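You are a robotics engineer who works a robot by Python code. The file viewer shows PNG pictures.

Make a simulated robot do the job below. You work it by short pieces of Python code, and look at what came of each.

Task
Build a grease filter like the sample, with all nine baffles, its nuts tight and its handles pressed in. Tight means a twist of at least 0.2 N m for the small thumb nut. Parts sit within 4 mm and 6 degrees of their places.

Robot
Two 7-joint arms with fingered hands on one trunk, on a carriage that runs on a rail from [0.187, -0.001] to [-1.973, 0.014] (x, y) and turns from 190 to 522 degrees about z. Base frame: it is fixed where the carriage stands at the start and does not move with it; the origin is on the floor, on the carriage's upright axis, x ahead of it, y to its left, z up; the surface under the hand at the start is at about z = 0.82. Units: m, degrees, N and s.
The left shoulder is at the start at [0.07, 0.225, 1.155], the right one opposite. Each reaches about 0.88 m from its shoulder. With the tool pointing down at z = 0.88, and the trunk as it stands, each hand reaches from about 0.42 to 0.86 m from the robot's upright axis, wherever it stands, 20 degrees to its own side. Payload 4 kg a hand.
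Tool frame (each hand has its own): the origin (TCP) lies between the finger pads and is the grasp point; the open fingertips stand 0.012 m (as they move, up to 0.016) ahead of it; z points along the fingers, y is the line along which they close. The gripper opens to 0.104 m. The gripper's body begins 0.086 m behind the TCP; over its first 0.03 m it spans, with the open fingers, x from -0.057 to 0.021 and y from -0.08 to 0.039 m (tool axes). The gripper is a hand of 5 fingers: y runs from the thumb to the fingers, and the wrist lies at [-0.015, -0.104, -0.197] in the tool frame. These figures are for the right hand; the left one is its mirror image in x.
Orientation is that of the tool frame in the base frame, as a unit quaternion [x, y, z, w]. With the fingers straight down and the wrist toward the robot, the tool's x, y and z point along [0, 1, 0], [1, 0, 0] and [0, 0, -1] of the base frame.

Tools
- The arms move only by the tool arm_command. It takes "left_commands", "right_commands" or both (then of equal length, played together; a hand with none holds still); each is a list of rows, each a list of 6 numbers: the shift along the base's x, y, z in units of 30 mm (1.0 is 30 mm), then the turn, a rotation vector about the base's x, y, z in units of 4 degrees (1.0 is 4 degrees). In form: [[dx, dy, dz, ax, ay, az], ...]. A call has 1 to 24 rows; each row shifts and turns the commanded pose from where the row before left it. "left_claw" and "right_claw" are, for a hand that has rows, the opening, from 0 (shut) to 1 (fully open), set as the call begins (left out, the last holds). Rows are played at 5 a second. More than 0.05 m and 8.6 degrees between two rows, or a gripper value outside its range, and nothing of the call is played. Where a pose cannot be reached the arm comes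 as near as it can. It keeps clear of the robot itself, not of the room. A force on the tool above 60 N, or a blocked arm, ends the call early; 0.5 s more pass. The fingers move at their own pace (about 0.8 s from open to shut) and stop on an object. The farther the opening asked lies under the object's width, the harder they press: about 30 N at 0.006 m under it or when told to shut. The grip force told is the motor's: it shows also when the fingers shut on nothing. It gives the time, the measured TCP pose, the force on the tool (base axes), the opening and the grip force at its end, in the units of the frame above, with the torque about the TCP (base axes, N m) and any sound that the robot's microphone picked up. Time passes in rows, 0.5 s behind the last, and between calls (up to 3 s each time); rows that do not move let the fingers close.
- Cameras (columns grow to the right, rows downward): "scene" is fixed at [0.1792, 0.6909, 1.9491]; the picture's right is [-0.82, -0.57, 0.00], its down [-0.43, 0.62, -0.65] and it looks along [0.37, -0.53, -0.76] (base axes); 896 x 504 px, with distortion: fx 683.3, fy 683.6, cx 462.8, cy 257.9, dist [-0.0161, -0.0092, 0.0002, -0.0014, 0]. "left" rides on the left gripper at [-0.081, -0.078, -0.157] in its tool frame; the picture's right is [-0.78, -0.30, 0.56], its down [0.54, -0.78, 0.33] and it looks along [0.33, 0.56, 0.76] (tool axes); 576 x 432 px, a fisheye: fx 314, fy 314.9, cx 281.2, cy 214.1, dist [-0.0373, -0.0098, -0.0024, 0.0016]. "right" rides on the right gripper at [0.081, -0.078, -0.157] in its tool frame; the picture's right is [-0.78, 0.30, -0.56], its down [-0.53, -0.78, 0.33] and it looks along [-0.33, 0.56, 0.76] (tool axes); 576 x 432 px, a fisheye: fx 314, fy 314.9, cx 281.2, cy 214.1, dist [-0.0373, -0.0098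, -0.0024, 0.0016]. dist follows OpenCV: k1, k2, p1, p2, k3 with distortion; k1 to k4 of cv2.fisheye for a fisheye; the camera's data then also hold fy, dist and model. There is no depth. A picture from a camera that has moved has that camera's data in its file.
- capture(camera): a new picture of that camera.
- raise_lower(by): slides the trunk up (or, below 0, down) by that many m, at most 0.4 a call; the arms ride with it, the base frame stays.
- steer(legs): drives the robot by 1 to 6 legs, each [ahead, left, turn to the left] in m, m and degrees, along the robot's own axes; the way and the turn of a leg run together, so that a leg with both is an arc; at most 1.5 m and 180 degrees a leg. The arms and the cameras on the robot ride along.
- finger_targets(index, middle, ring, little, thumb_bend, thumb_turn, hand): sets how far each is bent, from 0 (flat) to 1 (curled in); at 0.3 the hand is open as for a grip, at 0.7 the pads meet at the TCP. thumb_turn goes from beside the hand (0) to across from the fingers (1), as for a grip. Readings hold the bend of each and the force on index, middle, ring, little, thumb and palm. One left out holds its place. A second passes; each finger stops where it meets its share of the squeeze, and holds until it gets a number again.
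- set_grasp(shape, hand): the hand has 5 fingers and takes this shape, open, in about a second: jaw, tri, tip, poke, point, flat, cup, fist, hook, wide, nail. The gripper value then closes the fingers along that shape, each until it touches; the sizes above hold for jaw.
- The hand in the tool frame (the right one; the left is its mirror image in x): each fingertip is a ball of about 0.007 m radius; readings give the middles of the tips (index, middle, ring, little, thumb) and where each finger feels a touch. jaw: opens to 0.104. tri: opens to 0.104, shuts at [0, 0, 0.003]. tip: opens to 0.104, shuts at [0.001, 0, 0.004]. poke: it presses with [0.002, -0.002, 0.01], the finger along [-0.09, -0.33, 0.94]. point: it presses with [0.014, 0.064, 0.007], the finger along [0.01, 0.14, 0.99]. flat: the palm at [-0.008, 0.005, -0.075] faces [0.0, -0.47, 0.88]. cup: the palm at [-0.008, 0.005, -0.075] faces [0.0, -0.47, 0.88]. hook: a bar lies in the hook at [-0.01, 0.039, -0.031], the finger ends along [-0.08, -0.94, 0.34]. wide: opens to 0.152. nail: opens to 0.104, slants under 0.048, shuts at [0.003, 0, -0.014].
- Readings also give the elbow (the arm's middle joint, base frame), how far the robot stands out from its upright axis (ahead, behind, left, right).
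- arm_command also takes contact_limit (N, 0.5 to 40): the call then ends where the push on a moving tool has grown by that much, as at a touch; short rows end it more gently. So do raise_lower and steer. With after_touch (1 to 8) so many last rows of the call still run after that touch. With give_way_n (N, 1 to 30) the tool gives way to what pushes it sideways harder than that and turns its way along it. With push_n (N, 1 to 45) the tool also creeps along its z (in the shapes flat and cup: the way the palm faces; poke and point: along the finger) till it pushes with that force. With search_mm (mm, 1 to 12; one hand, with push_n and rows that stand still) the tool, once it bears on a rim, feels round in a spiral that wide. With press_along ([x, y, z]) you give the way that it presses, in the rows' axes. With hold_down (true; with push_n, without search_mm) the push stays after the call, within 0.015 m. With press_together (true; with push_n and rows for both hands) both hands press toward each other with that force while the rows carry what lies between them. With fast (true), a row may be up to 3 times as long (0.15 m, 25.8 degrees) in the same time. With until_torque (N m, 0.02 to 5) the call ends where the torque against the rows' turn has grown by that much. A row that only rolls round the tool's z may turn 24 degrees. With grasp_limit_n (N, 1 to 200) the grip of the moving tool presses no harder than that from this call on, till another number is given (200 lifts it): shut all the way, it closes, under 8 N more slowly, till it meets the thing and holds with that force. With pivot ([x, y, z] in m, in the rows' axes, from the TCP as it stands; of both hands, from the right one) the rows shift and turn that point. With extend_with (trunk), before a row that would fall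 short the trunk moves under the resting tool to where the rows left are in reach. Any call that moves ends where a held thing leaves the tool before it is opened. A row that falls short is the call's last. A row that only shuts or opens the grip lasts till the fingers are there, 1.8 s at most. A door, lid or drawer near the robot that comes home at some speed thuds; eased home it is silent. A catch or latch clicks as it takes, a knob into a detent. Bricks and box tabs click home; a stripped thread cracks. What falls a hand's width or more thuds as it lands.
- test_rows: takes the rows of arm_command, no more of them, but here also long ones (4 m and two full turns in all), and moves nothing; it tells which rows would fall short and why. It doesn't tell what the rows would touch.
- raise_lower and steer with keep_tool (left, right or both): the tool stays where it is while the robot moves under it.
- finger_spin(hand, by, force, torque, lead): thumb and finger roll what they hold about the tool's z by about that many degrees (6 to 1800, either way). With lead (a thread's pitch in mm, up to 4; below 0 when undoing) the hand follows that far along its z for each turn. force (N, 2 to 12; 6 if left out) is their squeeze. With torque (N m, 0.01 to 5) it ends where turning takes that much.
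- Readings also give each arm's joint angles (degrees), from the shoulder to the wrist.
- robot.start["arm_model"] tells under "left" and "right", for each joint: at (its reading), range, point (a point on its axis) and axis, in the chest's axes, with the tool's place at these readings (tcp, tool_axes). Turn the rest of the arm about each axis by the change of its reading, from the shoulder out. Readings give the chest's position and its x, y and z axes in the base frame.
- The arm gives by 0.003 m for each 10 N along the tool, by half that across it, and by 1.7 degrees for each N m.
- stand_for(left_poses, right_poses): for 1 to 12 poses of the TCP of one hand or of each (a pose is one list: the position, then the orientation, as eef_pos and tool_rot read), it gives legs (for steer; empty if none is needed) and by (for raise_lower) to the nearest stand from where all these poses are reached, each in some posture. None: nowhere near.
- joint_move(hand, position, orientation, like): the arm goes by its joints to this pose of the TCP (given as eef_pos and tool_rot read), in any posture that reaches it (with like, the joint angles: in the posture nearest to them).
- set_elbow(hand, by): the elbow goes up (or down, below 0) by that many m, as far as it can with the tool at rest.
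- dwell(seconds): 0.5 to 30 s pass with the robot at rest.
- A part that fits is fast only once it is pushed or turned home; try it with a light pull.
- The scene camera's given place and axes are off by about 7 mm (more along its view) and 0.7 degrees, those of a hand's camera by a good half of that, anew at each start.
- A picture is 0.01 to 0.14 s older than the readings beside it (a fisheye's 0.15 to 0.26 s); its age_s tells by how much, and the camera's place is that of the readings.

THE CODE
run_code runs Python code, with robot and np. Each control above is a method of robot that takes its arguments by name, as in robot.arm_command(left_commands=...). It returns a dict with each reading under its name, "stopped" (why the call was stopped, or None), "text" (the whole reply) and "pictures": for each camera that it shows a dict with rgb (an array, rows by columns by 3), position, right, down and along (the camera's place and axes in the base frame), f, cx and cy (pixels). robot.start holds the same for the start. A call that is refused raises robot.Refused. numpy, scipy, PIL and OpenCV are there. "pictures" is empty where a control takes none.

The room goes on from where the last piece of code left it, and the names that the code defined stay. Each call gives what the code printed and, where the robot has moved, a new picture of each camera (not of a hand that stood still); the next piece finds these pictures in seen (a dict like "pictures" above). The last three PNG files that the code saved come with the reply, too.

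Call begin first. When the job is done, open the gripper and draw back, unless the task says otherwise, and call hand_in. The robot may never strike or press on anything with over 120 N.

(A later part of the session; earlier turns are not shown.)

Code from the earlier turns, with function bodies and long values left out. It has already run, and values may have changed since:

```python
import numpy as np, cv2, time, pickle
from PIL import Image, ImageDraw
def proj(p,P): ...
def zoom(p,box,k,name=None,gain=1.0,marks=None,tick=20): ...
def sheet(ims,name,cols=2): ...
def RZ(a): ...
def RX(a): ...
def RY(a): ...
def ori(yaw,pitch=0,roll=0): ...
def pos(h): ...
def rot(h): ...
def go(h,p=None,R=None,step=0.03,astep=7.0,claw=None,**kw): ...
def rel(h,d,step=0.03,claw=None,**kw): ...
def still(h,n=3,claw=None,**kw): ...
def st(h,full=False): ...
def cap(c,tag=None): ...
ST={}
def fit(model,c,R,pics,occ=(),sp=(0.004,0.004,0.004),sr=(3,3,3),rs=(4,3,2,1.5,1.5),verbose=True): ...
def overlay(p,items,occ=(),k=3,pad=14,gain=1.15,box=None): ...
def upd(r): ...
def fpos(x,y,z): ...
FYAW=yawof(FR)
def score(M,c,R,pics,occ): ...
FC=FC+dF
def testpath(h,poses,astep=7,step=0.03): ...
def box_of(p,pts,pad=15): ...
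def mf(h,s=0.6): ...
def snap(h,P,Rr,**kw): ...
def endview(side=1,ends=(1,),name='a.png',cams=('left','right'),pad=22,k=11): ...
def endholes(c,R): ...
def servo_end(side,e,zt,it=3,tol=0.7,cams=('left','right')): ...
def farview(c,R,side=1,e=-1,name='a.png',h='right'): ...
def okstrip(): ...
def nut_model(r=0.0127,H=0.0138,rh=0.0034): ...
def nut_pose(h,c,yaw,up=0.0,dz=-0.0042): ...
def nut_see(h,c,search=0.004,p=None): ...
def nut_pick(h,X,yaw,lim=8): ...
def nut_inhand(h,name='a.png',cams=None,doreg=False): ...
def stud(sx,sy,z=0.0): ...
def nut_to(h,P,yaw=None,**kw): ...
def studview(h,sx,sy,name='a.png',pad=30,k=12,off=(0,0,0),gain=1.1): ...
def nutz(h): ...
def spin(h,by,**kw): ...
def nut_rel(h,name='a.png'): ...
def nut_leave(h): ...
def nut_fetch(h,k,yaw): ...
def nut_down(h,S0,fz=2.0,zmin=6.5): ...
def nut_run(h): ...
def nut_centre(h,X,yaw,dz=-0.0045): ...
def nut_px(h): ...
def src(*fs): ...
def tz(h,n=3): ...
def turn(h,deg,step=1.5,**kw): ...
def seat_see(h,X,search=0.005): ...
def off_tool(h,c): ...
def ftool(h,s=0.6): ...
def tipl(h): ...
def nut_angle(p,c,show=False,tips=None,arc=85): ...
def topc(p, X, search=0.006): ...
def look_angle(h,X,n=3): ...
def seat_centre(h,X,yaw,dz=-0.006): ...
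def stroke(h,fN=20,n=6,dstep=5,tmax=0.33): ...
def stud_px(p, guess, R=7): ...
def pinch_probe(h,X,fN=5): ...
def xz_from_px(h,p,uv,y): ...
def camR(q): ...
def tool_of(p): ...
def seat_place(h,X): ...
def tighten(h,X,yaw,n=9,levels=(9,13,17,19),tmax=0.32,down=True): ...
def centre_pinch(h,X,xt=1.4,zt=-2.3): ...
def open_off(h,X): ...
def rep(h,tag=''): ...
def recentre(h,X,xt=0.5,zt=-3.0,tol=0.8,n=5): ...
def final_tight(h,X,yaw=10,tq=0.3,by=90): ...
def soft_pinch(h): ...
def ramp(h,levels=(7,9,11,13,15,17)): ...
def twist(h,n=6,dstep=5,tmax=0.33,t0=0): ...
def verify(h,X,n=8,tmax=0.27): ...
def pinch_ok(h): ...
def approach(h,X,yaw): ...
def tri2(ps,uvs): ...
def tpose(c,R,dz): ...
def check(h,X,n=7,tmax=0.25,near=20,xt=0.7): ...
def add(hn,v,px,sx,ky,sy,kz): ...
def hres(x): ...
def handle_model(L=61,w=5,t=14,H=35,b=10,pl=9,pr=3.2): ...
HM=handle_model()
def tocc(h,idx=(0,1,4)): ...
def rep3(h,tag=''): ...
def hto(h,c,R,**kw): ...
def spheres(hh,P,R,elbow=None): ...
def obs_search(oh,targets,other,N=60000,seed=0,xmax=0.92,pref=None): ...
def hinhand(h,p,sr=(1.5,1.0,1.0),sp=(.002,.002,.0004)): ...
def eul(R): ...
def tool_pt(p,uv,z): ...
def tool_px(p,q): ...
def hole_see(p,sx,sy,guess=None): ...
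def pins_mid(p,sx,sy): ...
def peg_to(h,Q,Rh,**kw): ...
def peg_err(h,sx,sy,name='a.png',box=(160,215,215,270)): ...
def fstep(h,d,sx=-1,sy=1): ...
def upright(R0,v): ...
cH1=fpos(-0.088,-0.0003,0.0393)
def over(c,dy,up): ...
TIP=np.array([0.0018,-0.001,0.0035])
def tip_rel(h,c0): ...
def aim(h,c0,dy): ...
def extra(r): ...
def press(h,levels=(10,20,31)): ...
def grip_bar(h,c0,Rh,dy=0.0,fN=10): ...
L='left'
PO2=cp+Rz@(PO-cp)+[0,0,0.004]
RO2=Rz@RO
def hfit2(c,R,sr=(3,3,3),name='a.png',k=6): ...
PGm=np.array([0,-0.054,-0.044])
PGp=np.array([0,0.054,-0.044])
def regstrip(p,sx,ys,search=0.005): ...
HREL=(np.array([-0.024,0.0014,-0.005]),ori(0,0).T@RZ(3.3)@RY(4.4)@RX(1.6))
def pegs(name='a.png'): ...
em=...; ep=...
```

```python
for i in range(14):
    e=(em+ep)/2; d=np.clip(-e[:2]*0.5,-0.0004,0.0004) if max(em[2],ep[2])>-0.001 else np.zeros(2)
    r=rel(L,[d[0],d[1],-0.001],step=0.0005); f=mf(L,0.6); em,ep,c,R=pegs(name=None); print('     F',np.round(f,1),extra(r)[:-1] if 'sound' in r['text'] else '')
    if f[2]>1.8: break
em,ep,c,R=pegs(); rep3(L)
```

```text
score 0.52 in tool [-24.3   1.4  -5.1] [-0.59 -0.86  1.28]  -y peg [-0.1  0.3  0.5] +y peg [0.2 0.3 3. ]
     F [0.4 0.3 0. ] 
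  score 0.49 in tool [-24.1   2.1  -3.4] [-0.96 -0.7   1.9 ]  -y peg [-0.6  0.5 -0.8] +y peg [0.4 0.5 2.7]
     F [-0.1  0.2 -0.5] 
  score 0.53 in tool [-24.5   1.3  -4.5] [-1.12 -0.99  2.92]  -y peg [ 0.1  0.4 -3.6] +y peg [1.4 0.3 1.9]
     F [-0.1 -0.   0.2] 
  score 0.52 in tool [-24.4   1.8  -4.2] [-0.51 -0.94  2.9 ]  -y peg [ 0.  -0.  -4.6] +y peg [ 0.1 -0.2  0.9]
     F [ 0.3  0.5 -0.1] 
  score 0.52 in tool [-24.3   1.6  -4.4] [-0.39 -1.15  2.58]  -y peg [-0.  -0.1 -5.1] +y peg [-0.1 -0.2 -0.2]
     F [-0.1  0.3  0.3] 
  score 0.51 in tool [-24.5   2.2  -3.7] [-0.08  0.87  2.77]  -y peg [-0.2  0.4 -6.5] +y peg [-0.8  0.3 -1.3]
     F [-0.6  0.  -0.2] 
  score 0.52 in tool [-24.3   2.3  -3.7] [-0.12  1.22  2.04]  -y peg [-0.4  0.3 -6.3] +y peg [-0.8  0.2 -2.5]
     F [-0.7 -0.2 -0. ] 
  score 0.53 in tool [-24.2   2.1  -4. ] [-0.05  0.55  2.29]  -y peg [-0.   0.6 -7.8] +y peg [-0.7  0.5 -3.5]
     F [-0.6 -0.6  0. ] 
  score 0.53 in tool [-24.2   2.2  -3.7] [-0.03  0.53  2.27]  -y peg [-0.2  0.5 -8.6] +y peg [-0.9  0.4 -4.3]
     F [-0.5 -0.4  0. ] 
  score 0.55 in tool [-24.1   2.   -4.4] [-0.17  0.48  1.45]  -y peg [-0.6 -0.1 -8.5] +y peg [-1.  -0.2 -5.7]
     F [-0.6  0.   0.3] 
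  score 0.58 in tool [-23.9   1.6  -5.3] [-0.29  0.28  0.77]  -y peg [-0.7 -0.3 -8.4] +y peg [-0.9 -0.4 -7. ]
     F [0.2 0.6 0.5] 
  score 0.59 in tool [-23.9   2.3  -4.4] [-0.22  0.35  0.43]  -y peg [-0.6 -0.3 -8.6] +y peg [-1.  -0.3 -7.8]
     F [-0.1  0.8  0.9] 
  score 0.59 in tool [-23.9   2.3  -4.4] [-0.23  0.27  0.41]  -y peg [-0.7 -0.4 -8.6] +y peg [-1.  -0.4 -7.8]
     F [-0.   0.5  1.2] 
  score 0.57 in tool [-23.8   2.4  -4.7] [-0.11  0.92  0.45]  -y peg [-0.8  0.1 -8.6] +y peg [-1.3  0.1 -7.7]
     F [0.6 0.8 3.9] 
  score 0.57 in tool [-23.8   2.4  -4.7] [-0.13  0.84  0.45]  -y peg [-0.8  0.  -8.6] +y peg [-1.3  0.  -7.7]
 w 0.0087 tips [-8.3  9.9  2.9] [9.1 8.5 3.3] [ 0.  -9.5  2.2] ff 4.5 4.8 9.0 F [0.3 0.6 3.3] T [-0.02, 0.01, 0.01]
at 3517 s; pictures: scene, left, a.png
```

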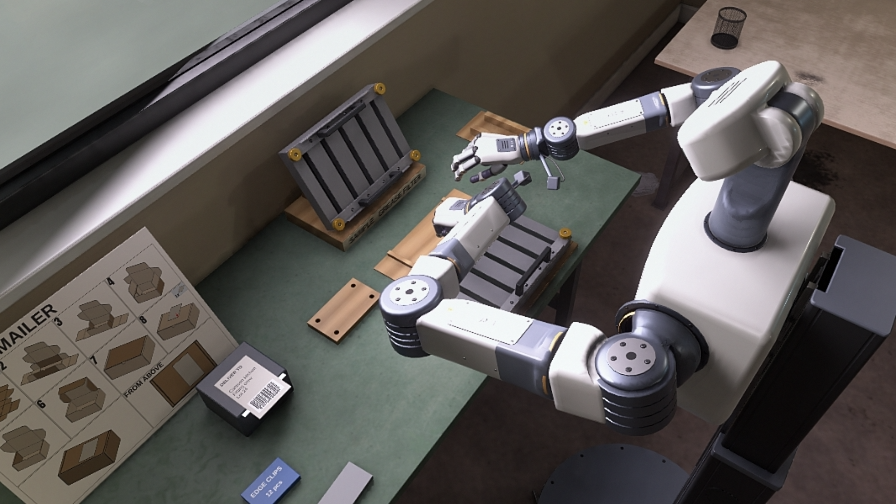

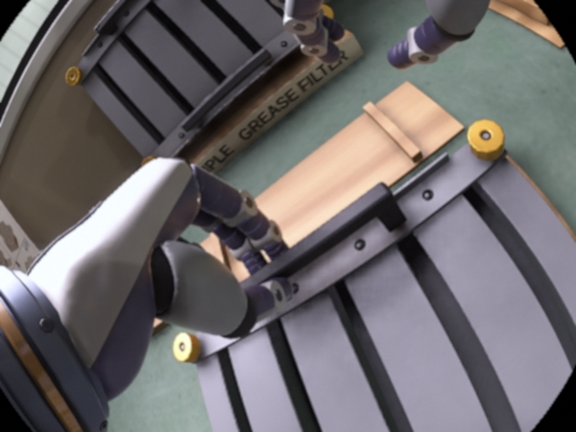

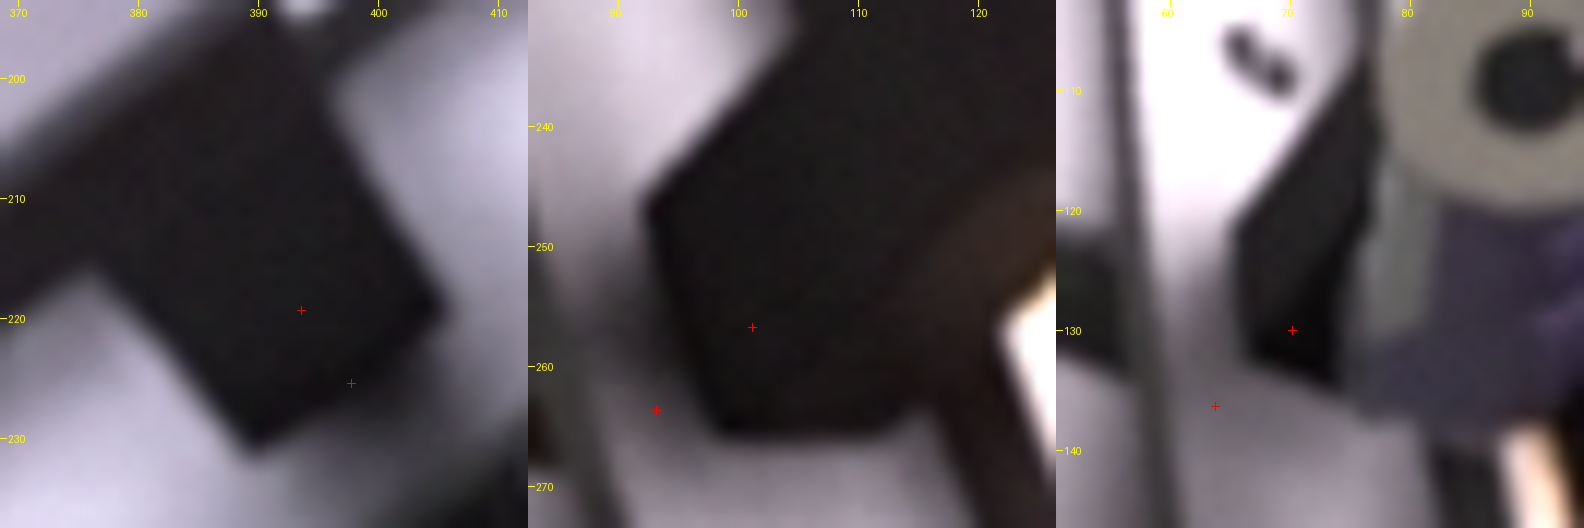

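```python
still(L,5,claw=0.028/0.104,grasp_limit_n=8); rep3(L)
r=rel(L,[0,0,0.02],step=0.003,contact_limit=2); print(r['stopped']); r=rel(L,[0,0.02,0.06],step=0.012)
go(L,np.array([0.70,0.22,1.02]),ori(10,0),step=0.025)
go(L,np.array([0.70,0.22,1.0]),ori(88,-54),step=0.025,astep=6); go(L,np.array([0.68,0.13,0.93]),ori(88,-54),step=0.015,contact_limit=3)
h='right'
go(h,PO2+[-0.01,-0.03,0.05],RO2,step=0.015)
upd(robot.set_grasp(shape='poke',hand=h)); still(h,8); st(h,True)
cH2=fpos(0.088,0.0,0.0393)
RP=upright(ori(40,0),(-0.09,-0.33,0.94))
print(testpath(h,[(over(cH2,-0.054,0.04)-RP@TIP,RP),(over(cH2,-0.054,-0.012)-RP@TIP,RP),(over(cH2,0.054,-0.012)-RP@TIP,RP)])[:100])
Co,Ro=spheres(h,over(cH2,0.054,0.0)-RP@TIP,RP); C,Rr=spheres(L,pos(L),rot(L)); print((np.linalg.norm(C[:,None]-Co[None],axis=2)-Rr[:,None]-Ro[None]).min(),(Co[:,2]-Ro).round(3))
r=go(h,over(cH2,-0.054,0.04)-RP@TIP,RP,step=0.015,astep=5); r=go(h,over(cH2,-0.054,0.005)-RP@TIP,RP,step=0.005,contact_limit=2); still(h,2)
aim(h,cH2,-0.053)
pr=cap(h); zoom(pr,box_of(pr,[pos(h)],pad=70),6,name='a.png',gain=1.3);
```

```text
w 0.0268 tips [-9.1 20.8  4.3] [ 8.1 20.8  4.3] [  1.3 -21.6   3.3] ff 0.1 0.1 0.0 F [ 0.2  0.2 -0.1] T [0.01, -0.01, 0.01]
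None
right pos [ 0.7959 -0.2534  0.9755] ypr [ 50.4  34.5 -18.4] F [0.6, -1.2, -0.3] T [-0.01, 0.01, -0.02] w 0.0 gf 0.0 ff [0.0, 0.1, 0.0, 0.0, 0.0, 0.1]
   j [71.9, 70.3, -92.0, 105.0, -23.2, -1.3, 86.8] elbow [0.3796, -0.5428, 1.1684] chest [0.1814, -0.0001, 1.2109] 
   tips [[0.0018, 0.0011, 0.0028], [-0.0087, -0.0033, -0.0471], [-0.0252, -0.007, -0.0542], [-0.0378, -0.009, -0.0602], [0.0058, -0.0026, -0.0411]] [0.71, 0.93, 0.95, 0.96, 1.0, 1.0]
every row is in reach
right fingertips at the last pose, as now bent (base frame): [[0.744, -0.062, 
0.16294959043960652 [0.878 0.902 0.936 0.975 0.994 1.001 1.018]
  tip - handle [ -1.1 -53.9  10.5]
  tip - handle [ -0.7 -53.2  11. ]
at 3546 s; pictures: scene, right, left, a.png
```

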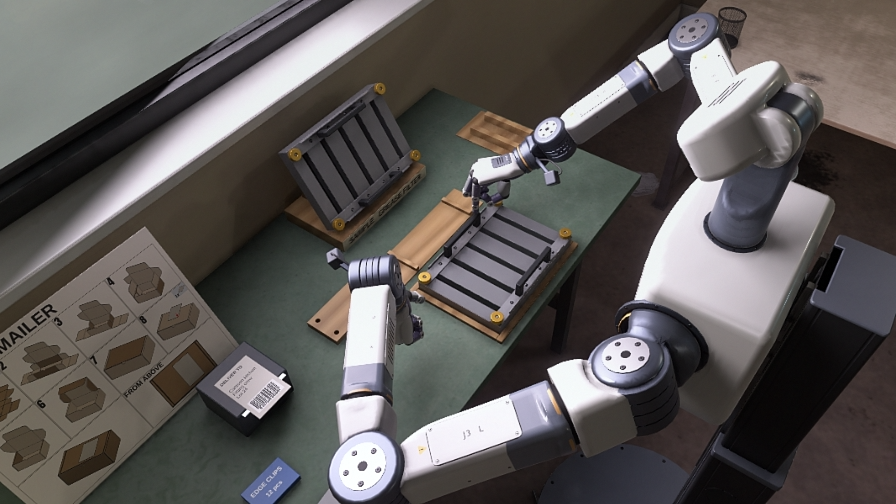

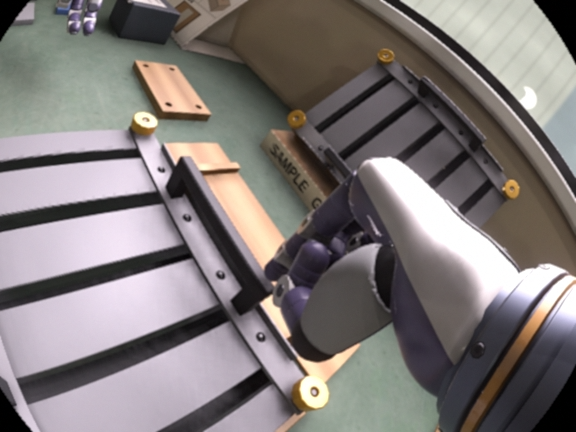

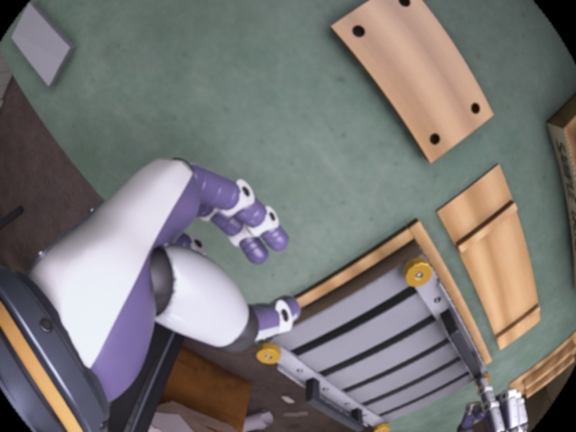

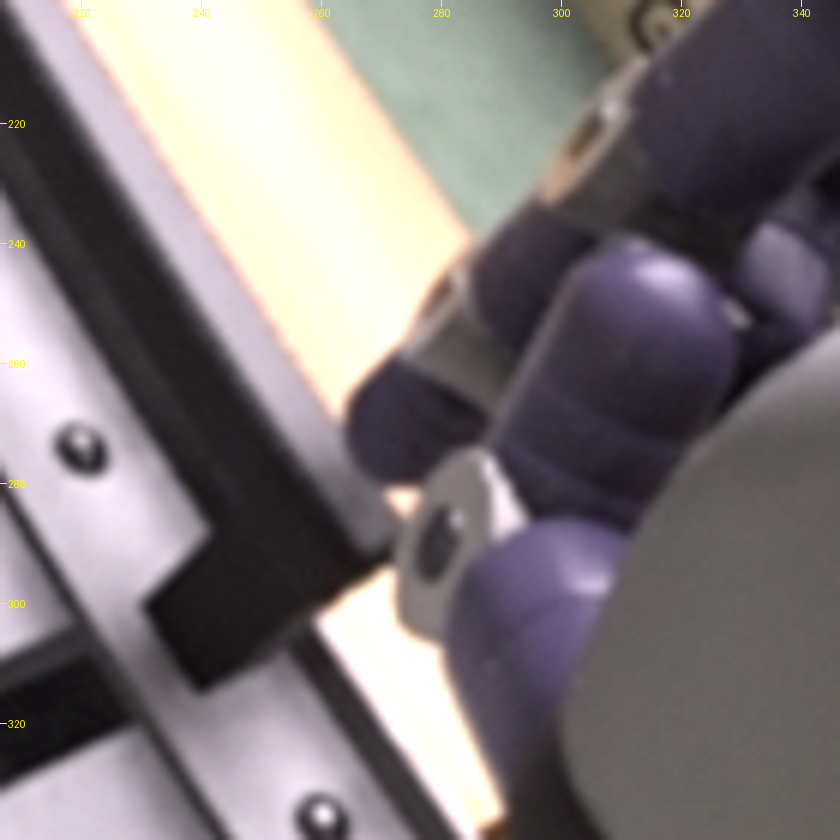

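```python
pr1,_=press(h)
r=go(h,over(cH2,0.05,0.014)-RP@TIP,RP,step=0.015); r=go(h,over(cH2,0.05,0.005)-RP@TIP,RP,step=0.004,contact_limit=2); still(h,2)
aim(h,cH2,0.049)
pr2,_=press(h)
sheet([zoom(q,(205,215,335,335),6,gain=1.3) for q in (pr1,pr2)],'a.png',2)
```

```text
STOP: stopped in row 7 (right hand): the force on the tool changed by as much as was asked; the commanded pose now lies on the row's line, as far along as the tool got
  touch [ 743.7 -173.   900.8] [-0.2 -0.3  0.6]
  push 10 moved [-1.2 -0.3 -0.2] F [-0.74, -1.51, 9.01] tip [1.6 1.6 3.2] ['right_still pressing with: 10'] None
  push 20 moved [ 4.3  1.8 -0.6] F [-0.34, -2.25, 18.74] tip [ 2.8 -0.6  1.4] ['right_still pressing with: 20'] None
  push 31 moved [ 3.2  3.5 -0.9] F [3.74, -0.19, 29.46] tip [ 3.4 -3.   2. ] ['right_still pressing with: 31'] None
[]
right pos [ 0.7428 -0.1724  0.9109] ypr [39.3 19.4  5.8] F [-0.4, 0.5, -0.1] T [0.0, 0.02, 0.01] w 0.0 gf 0.0 ff [0.1, 0.1, 0.0, 0.1, 0.0, 0.1]
  tip - handle [-1.4 49.9 12.2]
  tip - handle [-0.6 48.2 11.7]
  STOP: stopped in row 7 (right hand): the force on the tool changed by as much as was asked; the commanded pose now lies on the row's line, as far along as the tool got
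  touch [745.2 -69.5 899.8] [-0.6  0.4  0.8]
  push 10 moved [ 0.4  1.1 -0.1] F [-0.99, -0.72, 8.98] tip [ 2.  -0.1  3.1] ['right_still pressing with: 10'] None
  push 20 moved [ 1.3  0.2 -0.3] F [0.15, -0.58, 18.45] tip [ 3.4 -2.1  1.8] ['right_still pressing with: 20'] None
  push 31 moved [-0.1  0.5 -2.8] F [-0.86, -2.36, 29.26] tip [ 1.6 -1.4  1.7] ['right_still pressing with: 31'] None
[]
right pos [ 0.7444 -0.07    0.9078] ypr [39.5 19.3  5.6] F [-1.9, -0.6, -0.1] T [0.02, 0.03, 0.01] w 0.0 gf 0.0 ff [0.0, 0.0, 0.1, 0.0, 0.1, 0.0]
at 3573 s; pictures: scene, right, a.png
```

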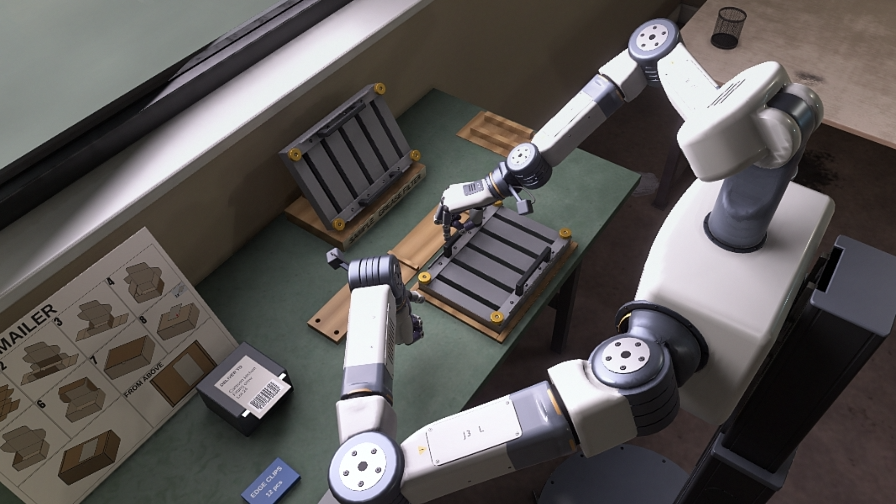

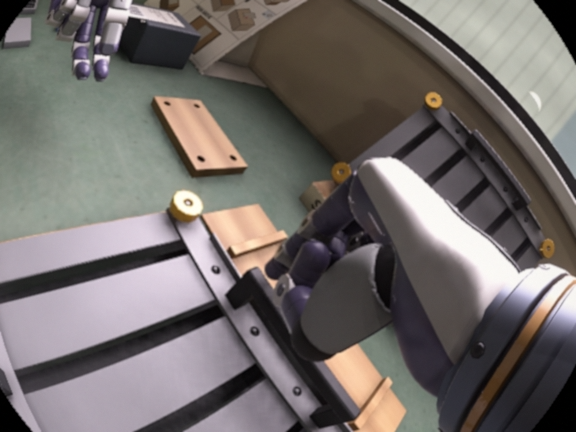

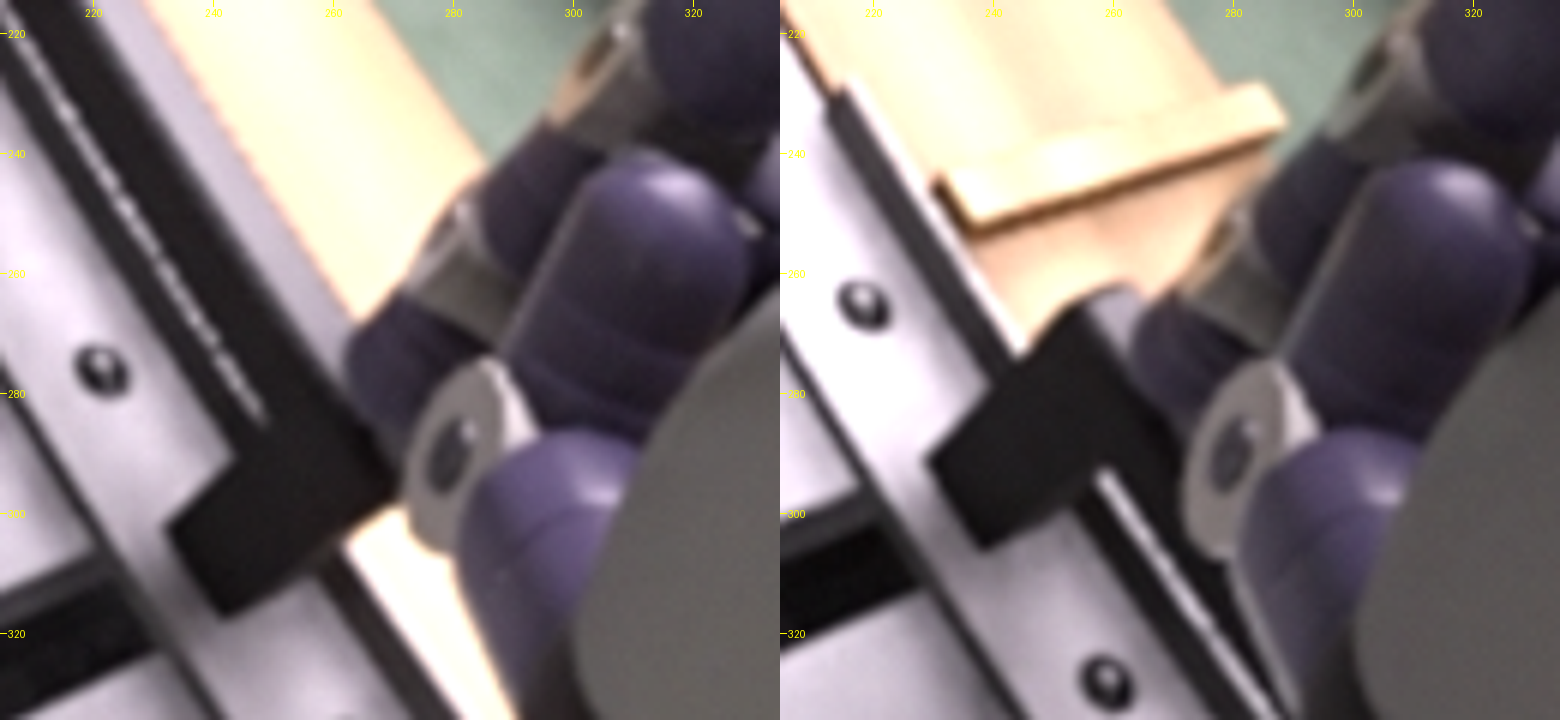

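```python
rel(h,[0,0,0.04],step=0.01)
go(h,cH2+[0,0,0.05],ori(-0.4,0),step=0.015,astep=6)
upd(robot.set_grasp(shape='tri',hand=h)); still(h,8,claw=0.028/0.104,grasp_limit_n=8)
pr=cap(h); pl=cap(L); print(regstrip(pr,1,(0.081,0.027,-0.027)))
c,R=fit(HM,cH2,RZ(FYAW),[pr],occ=tocc(h),sp=(.002,.002,.0005),sr=(3,3,3)); print(np.round(RZ(FYAW).T@(c-FC)*1e3,1),eul(R))
imA=overlay(pr,[(HM,c,R)],occ=tocc(h),k=6,pad=18,gain=1.3)
c,R=grip_bar(h,cH2,ori(-0.4,0))
plb=cap(h)
for i in range(6):
    r=rel(h,[0,0,0.001],step=0.0005); rep3(h,i)
    if ST[h+'_mean force'][2]<-3: break
pla=cap(h); sheet([imA]+[zoom(q,(130,190,260,290),6,gain=1.2) for q in (plb,pla)],'a.png',2)
```

```text
(array([ 2.2, -1. ]), [[0.0, 0.0]])
  fit c [ 0.7428 -0.1163  0.8896] ypr [-1.76  3.18 -1.08] n 160 inl 0.60 sd [0.36 0.34 0.5 ] [0.89 0.89 0.64]
[88.   0.6 39.4] [-1.76  3.18 -1.08]
  fit c [ 0.7436 -0.1176  0.8896] ypr [ 0.25  0.15 -0.24] n 154 inl 0.61 sd [0.38 0.23 0.4 ] [0.54 0.56 0.53]
None
handle in tool [ 0.5 -1.2 -0.8]
handle in tool [ 0.2  0.4 -0.5]
 w 0.0137 tips [ 6.8 11.4  3.2] [-8.9 11.6  2.7] [  0.8 -11.2   2.4] ff 2.4 3.0 7.7 F [-1.6  0.6 -0. ] T [0.04, -0.01, -0.01]
0 w 0.0136 tips [ 9.2 12.4  3.2] [-8.9 11.6  2.7] [  0.8 -11.2   2.4] ff 2.4 3.0 7.3 F [-2.2  1.4 -1.7] T [0.0, 0.0, 0.04]
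1 w 0.0136 tips [ 9.2 12.4  3.2] [-9.4 12.   2.7] [  0.8 -11.2   2.4] ff 2.3 3.0 6.8 F [-2.3  0.2 -3.2] T [0.01, 0.02, 0.04]
at 3595 s; pictures: scene, right, a.png
```

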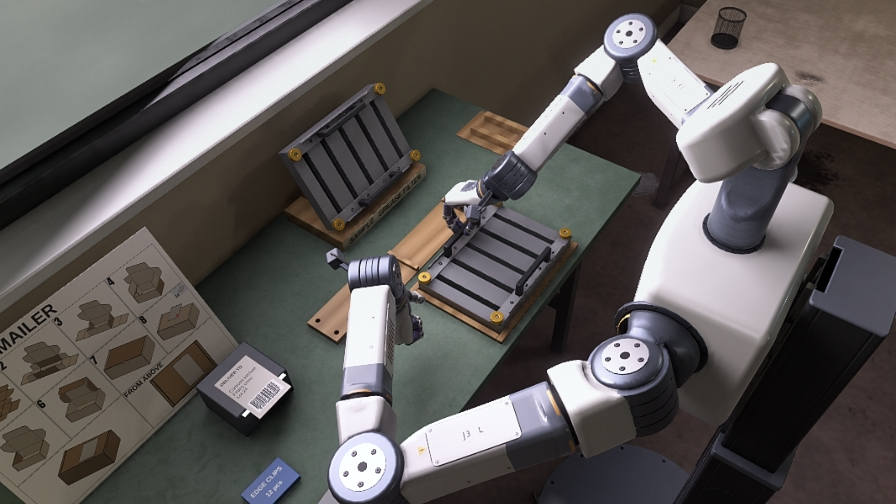

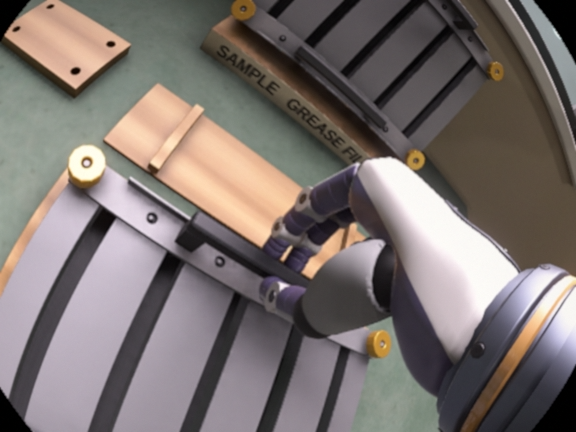

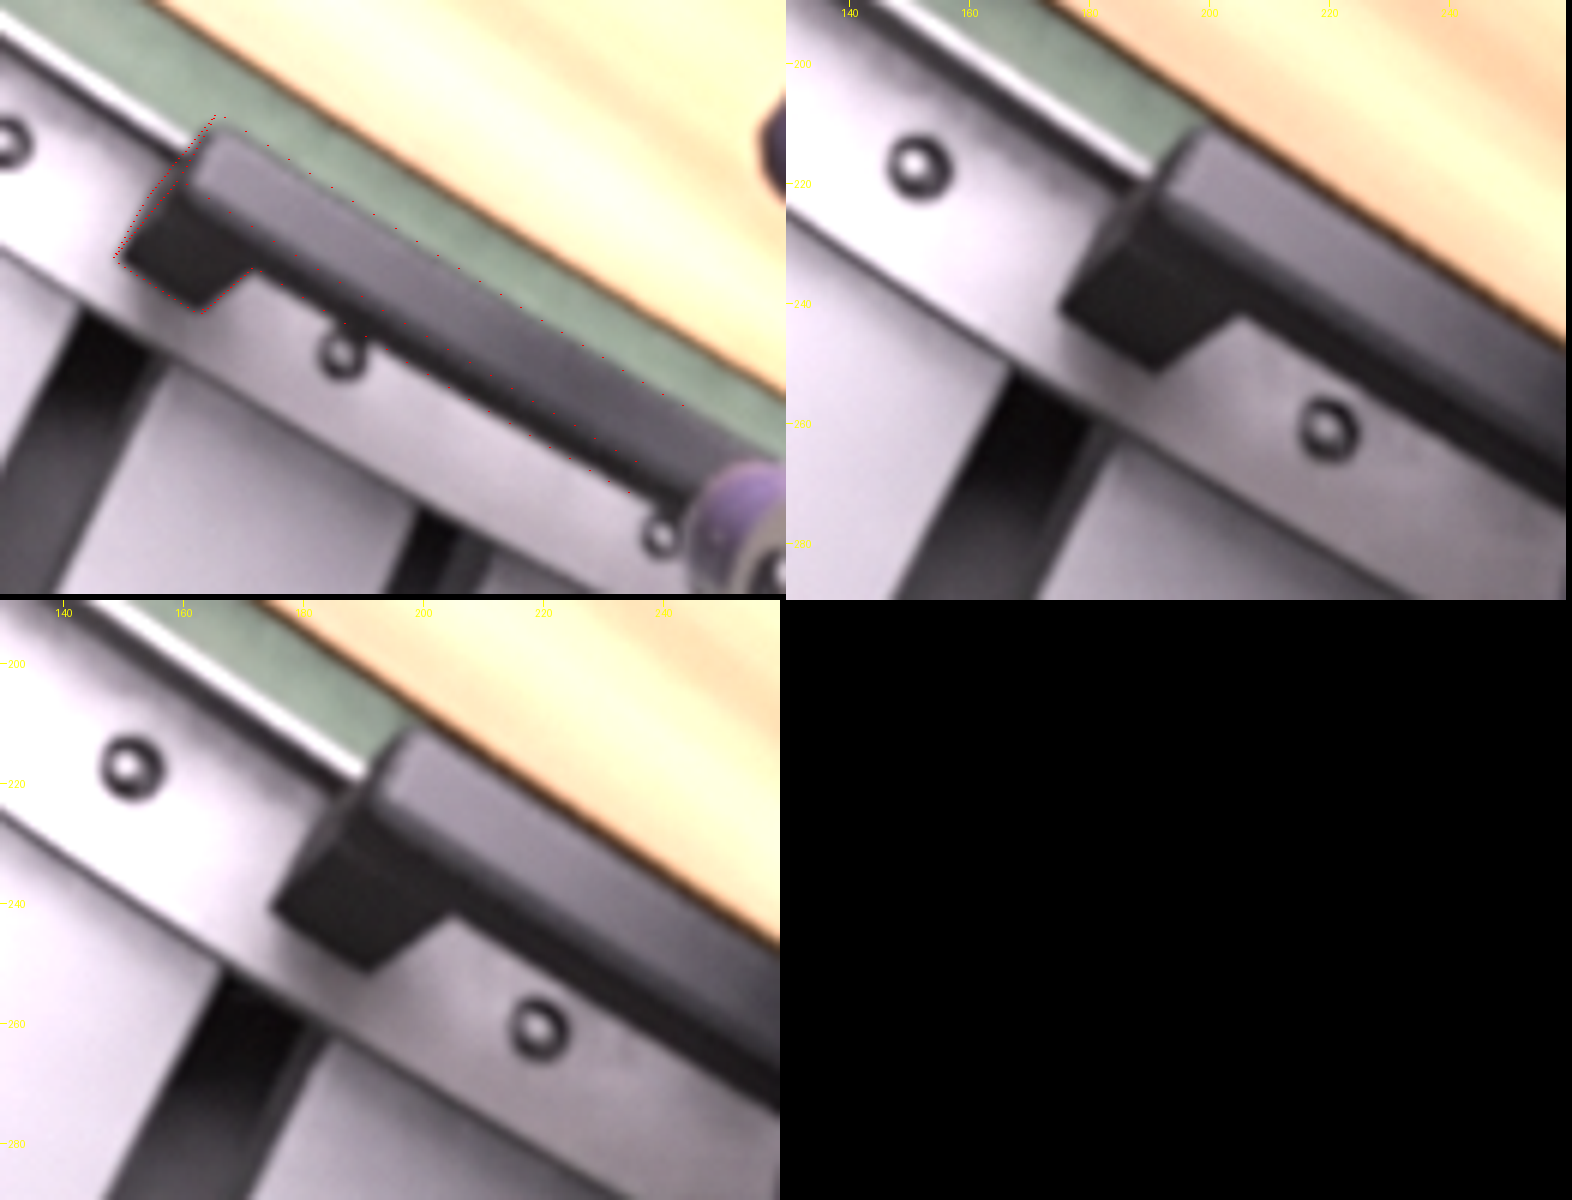

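```python
rel(h,[0,0,-0.0015],step=0.0007); still(h,5,claw=0.028/0.104,grasp_limit_n=8); rep3(h)
r=rel(h,[0,0,0.02],step=0.003,contact_limit=2); r=rel(h,[0,0,0.06],step=0.012)
go(L,np.array([0.62,0.28,1.02]),ori(80,-52),step=0.025)
W=[]
W.append(snap(h,np.array([0.76,-0.27,1.0]),ori(5,0)))
W.append(snap(h,np.array([0.80,-0.30,0.94]),RO2))
W.append(snap(h,np.array([0.70,-0.36,0.93]),RZ(30)@RO2))
for i,q in enumerate(W):
    Image.fromarray(np.clip(q['rgb']*1.25,0,255).astype(np.uint8)).resize((1440,1080),Image.BICUBIC).save('w%d.png'%i)
```

```text
w 0.0274 tips [ 9.9 21.1  3.9] [-9.1 21.7  3.8] [  0.2 -22.1   3.3] ff 0.0 0.0 0.0 F [0.3 0.4 0.2] T [0.0, -0.03, -0.03]
at 3612 s; pictures: scene, right, left, w0.png, w1.png, w2.png
```

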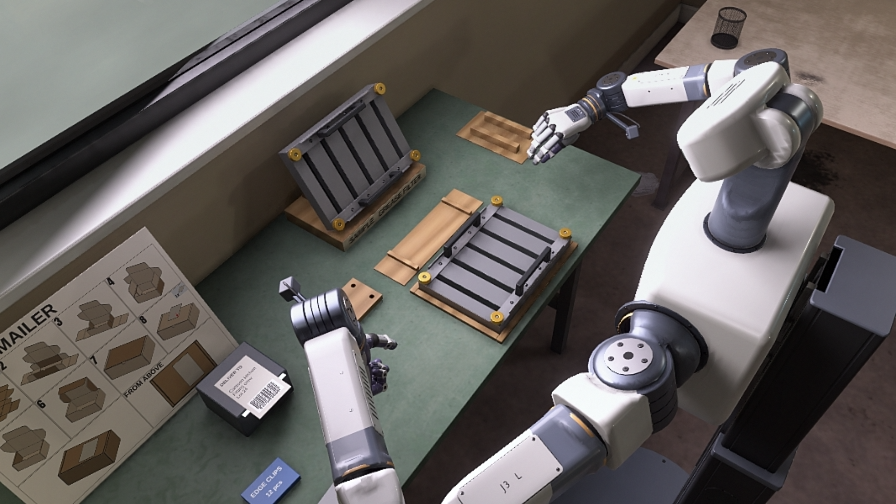

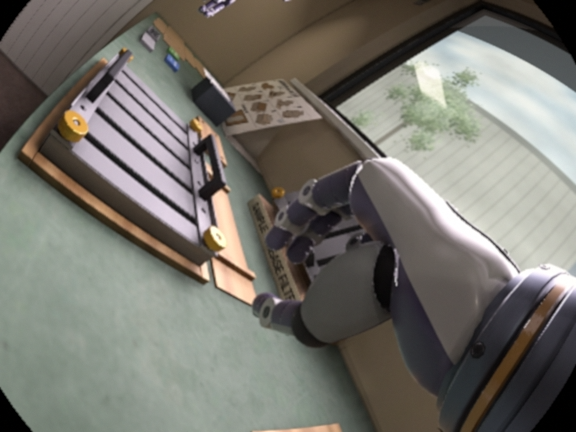

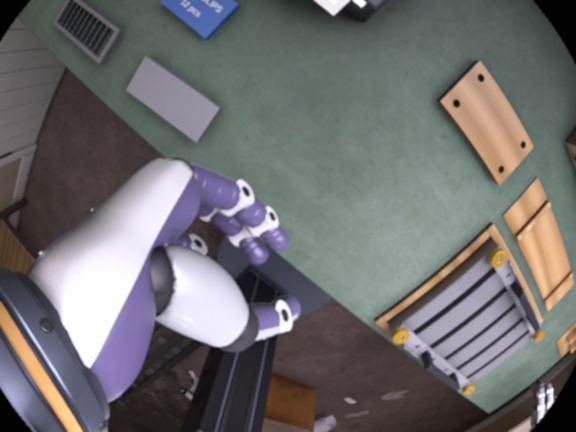

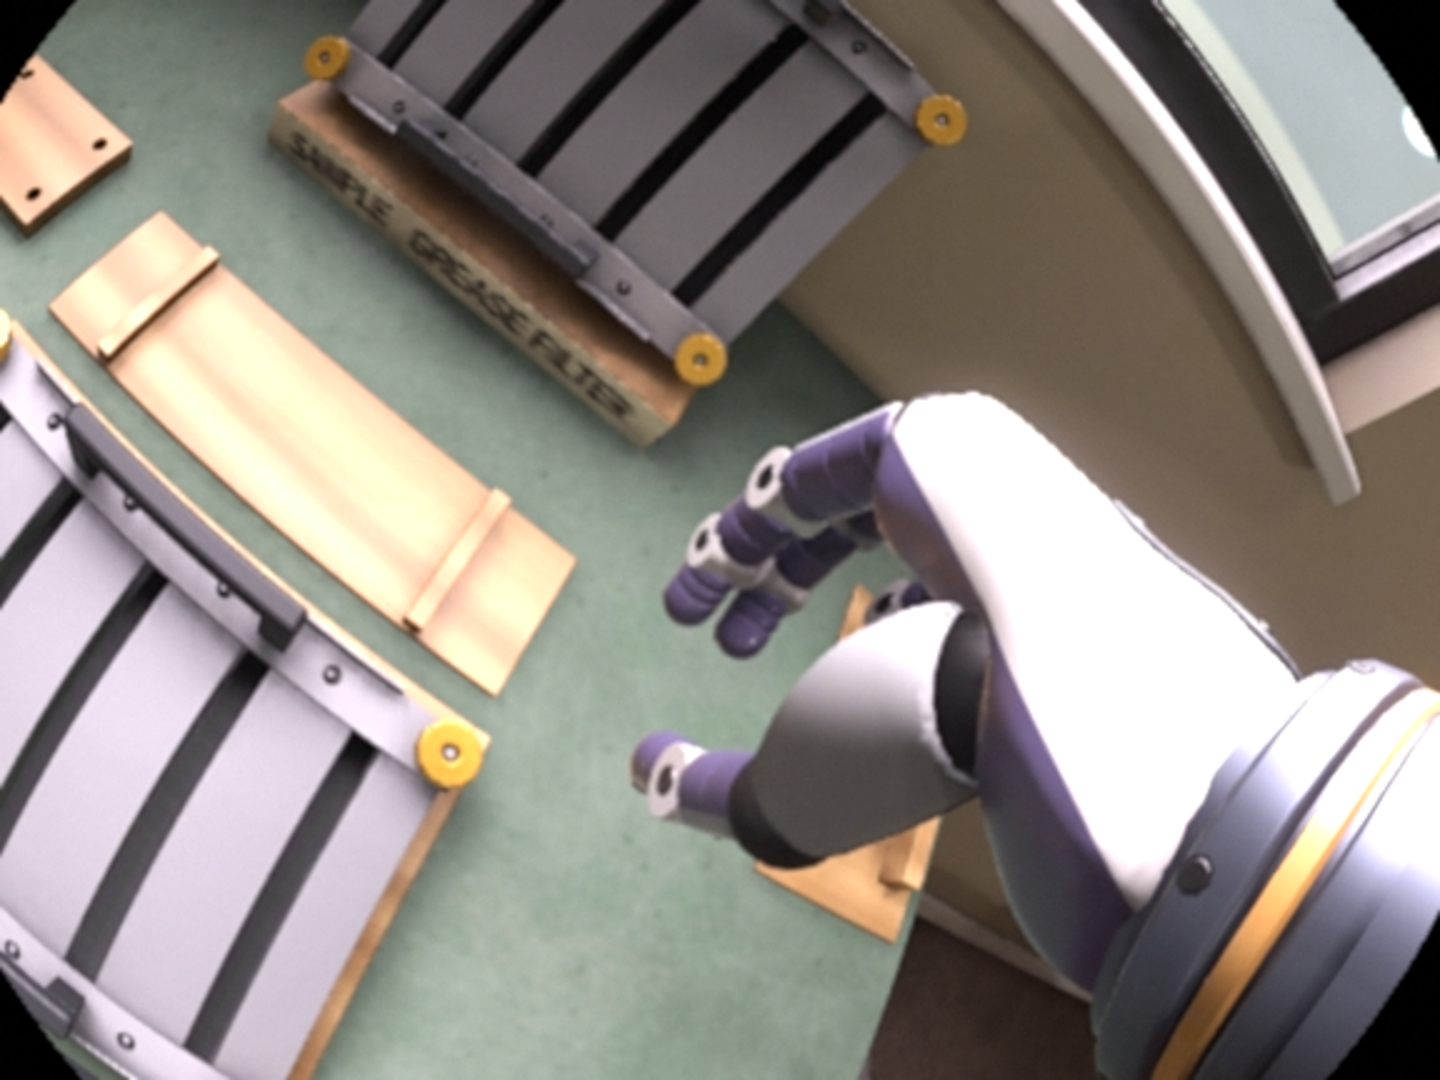

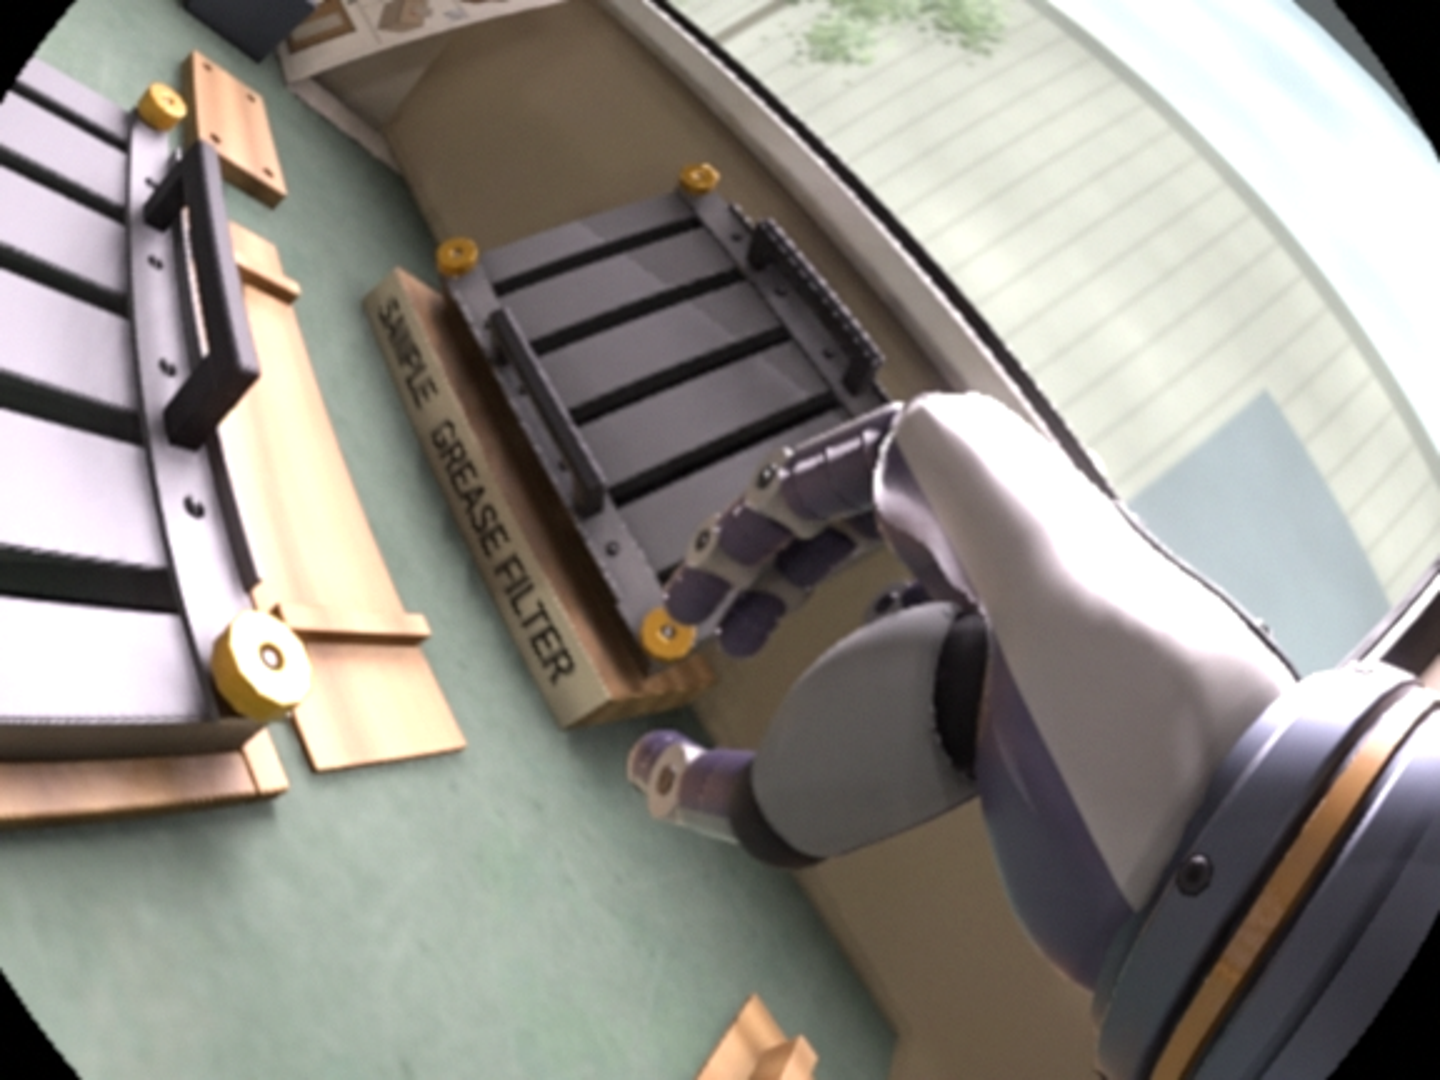

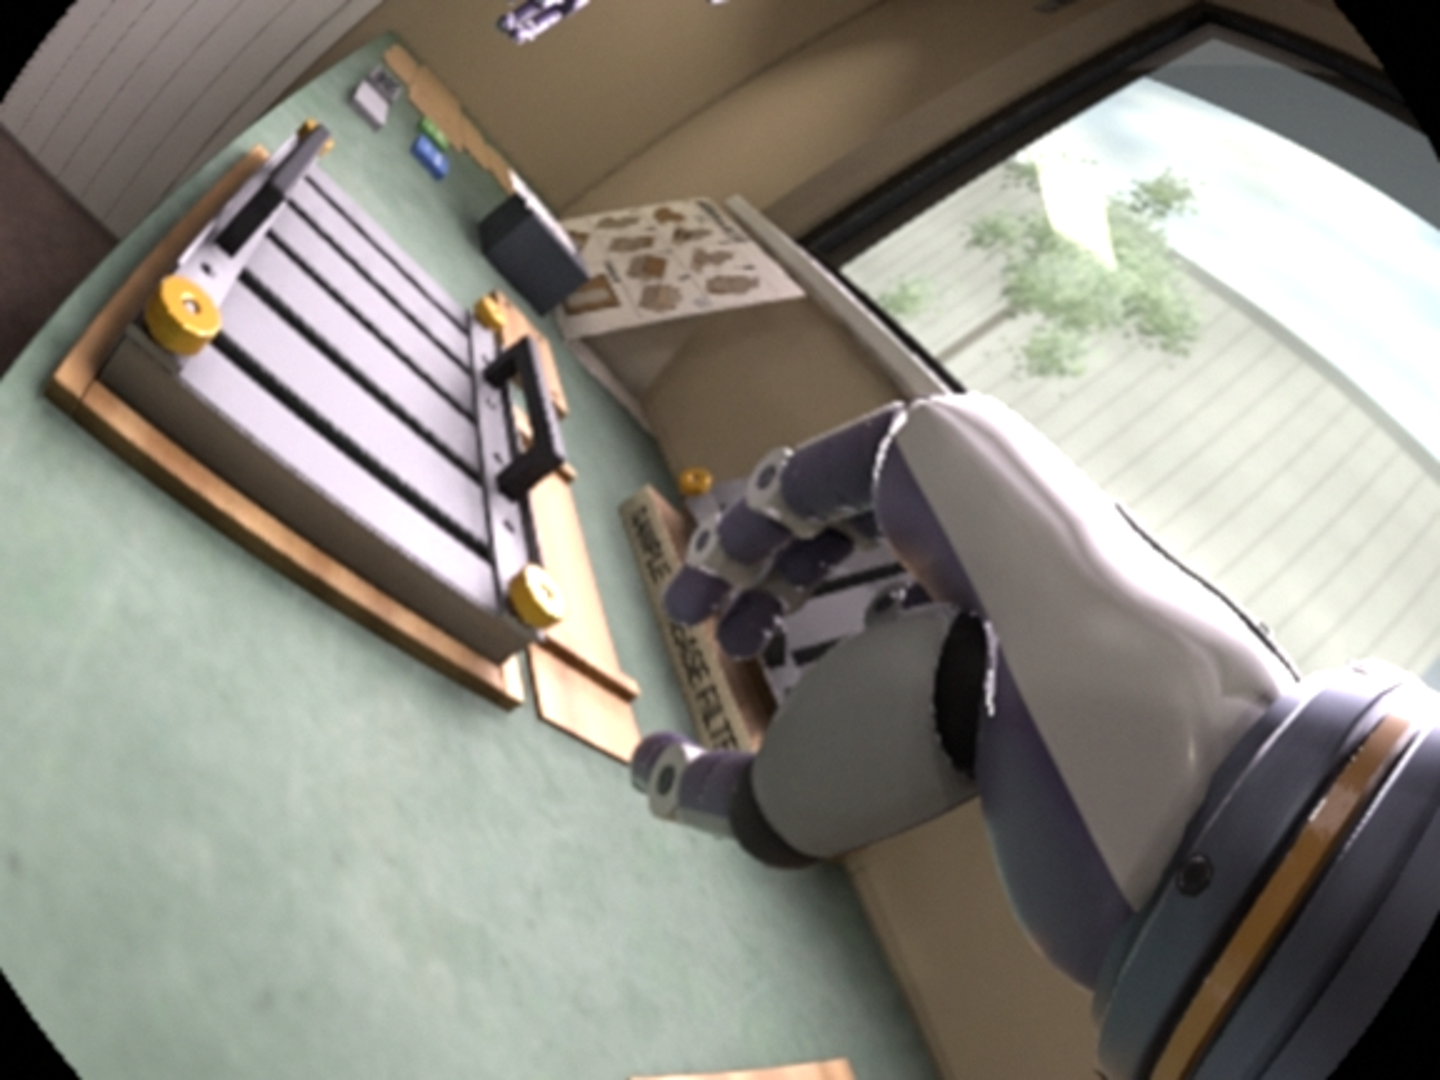

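```python
go(h,np.array([0.70,-0.33,1.0]),ori(20,0),step=0.02,astep=6)
W.append(snap(h,np.array([0.72,-0.27,1.05]),RX(12)@ori(15,0)))
for nm,c0,qs in (('near',cH1,[W[2],W[3]]),('far',cH2,[W[1],W[2],W[3]])):
    c,R=fit(HM,c0,RZ(FYAW),qs,sp=(.002,.002,.002),sr=(3,3,3),verbose=False); print(nm,np.round(RZ(FYAW).T@(c-FC)*1e3,1),eul(R),round(score(HM,c,R,qs,[]),2))
def rect(p,o,ex,ey,xr,yr,res=0.0004):
    xs=np.arange(xr[1],xr[0],-res); ys=np.arange(yr[1],yr[0],-res); G=o+xs[:,None,None]*ex+ys[None,:,None]*ey
    uv=proj(p,G.reshape(-1,3)).reshape(len(xs),len(ys),2).astype(np.float32)
    import cv2; return cv2.remap(p['rgb'],uv[...,0],uv[...,1],cv2.INTER_CUBIC)
Rz=RZ(FYAW); a=rect(W[3],FC+[0,0,0.002],Rz[:,0],Rz[:,1],(-0.115,0.115),(-0.16,0.16))
# sample plane from its four nuts
q=snap(h,np.array([0.84,-0.24,1.02]),RY(-30)@ori(0,0))
Image.fromarray(np.clip(a*1.1,0,255).astype(np.uint8)).save('a.png')
Image.fromarray(np.clip(q['rgb']*1.4,0,255).astype(np.uint8)).resize((1152,864),Image.BICUBIC).save('b.png')
```

```text
near [-89.6  -0.4  41.5] [-0.15 -1.03  0.06] 0.63
far [88.8 -1.2 41.6] [-0.73  2.28 -0.16] 0.59
at 3621 s; pictures: scene, right, a.png, b.png
```

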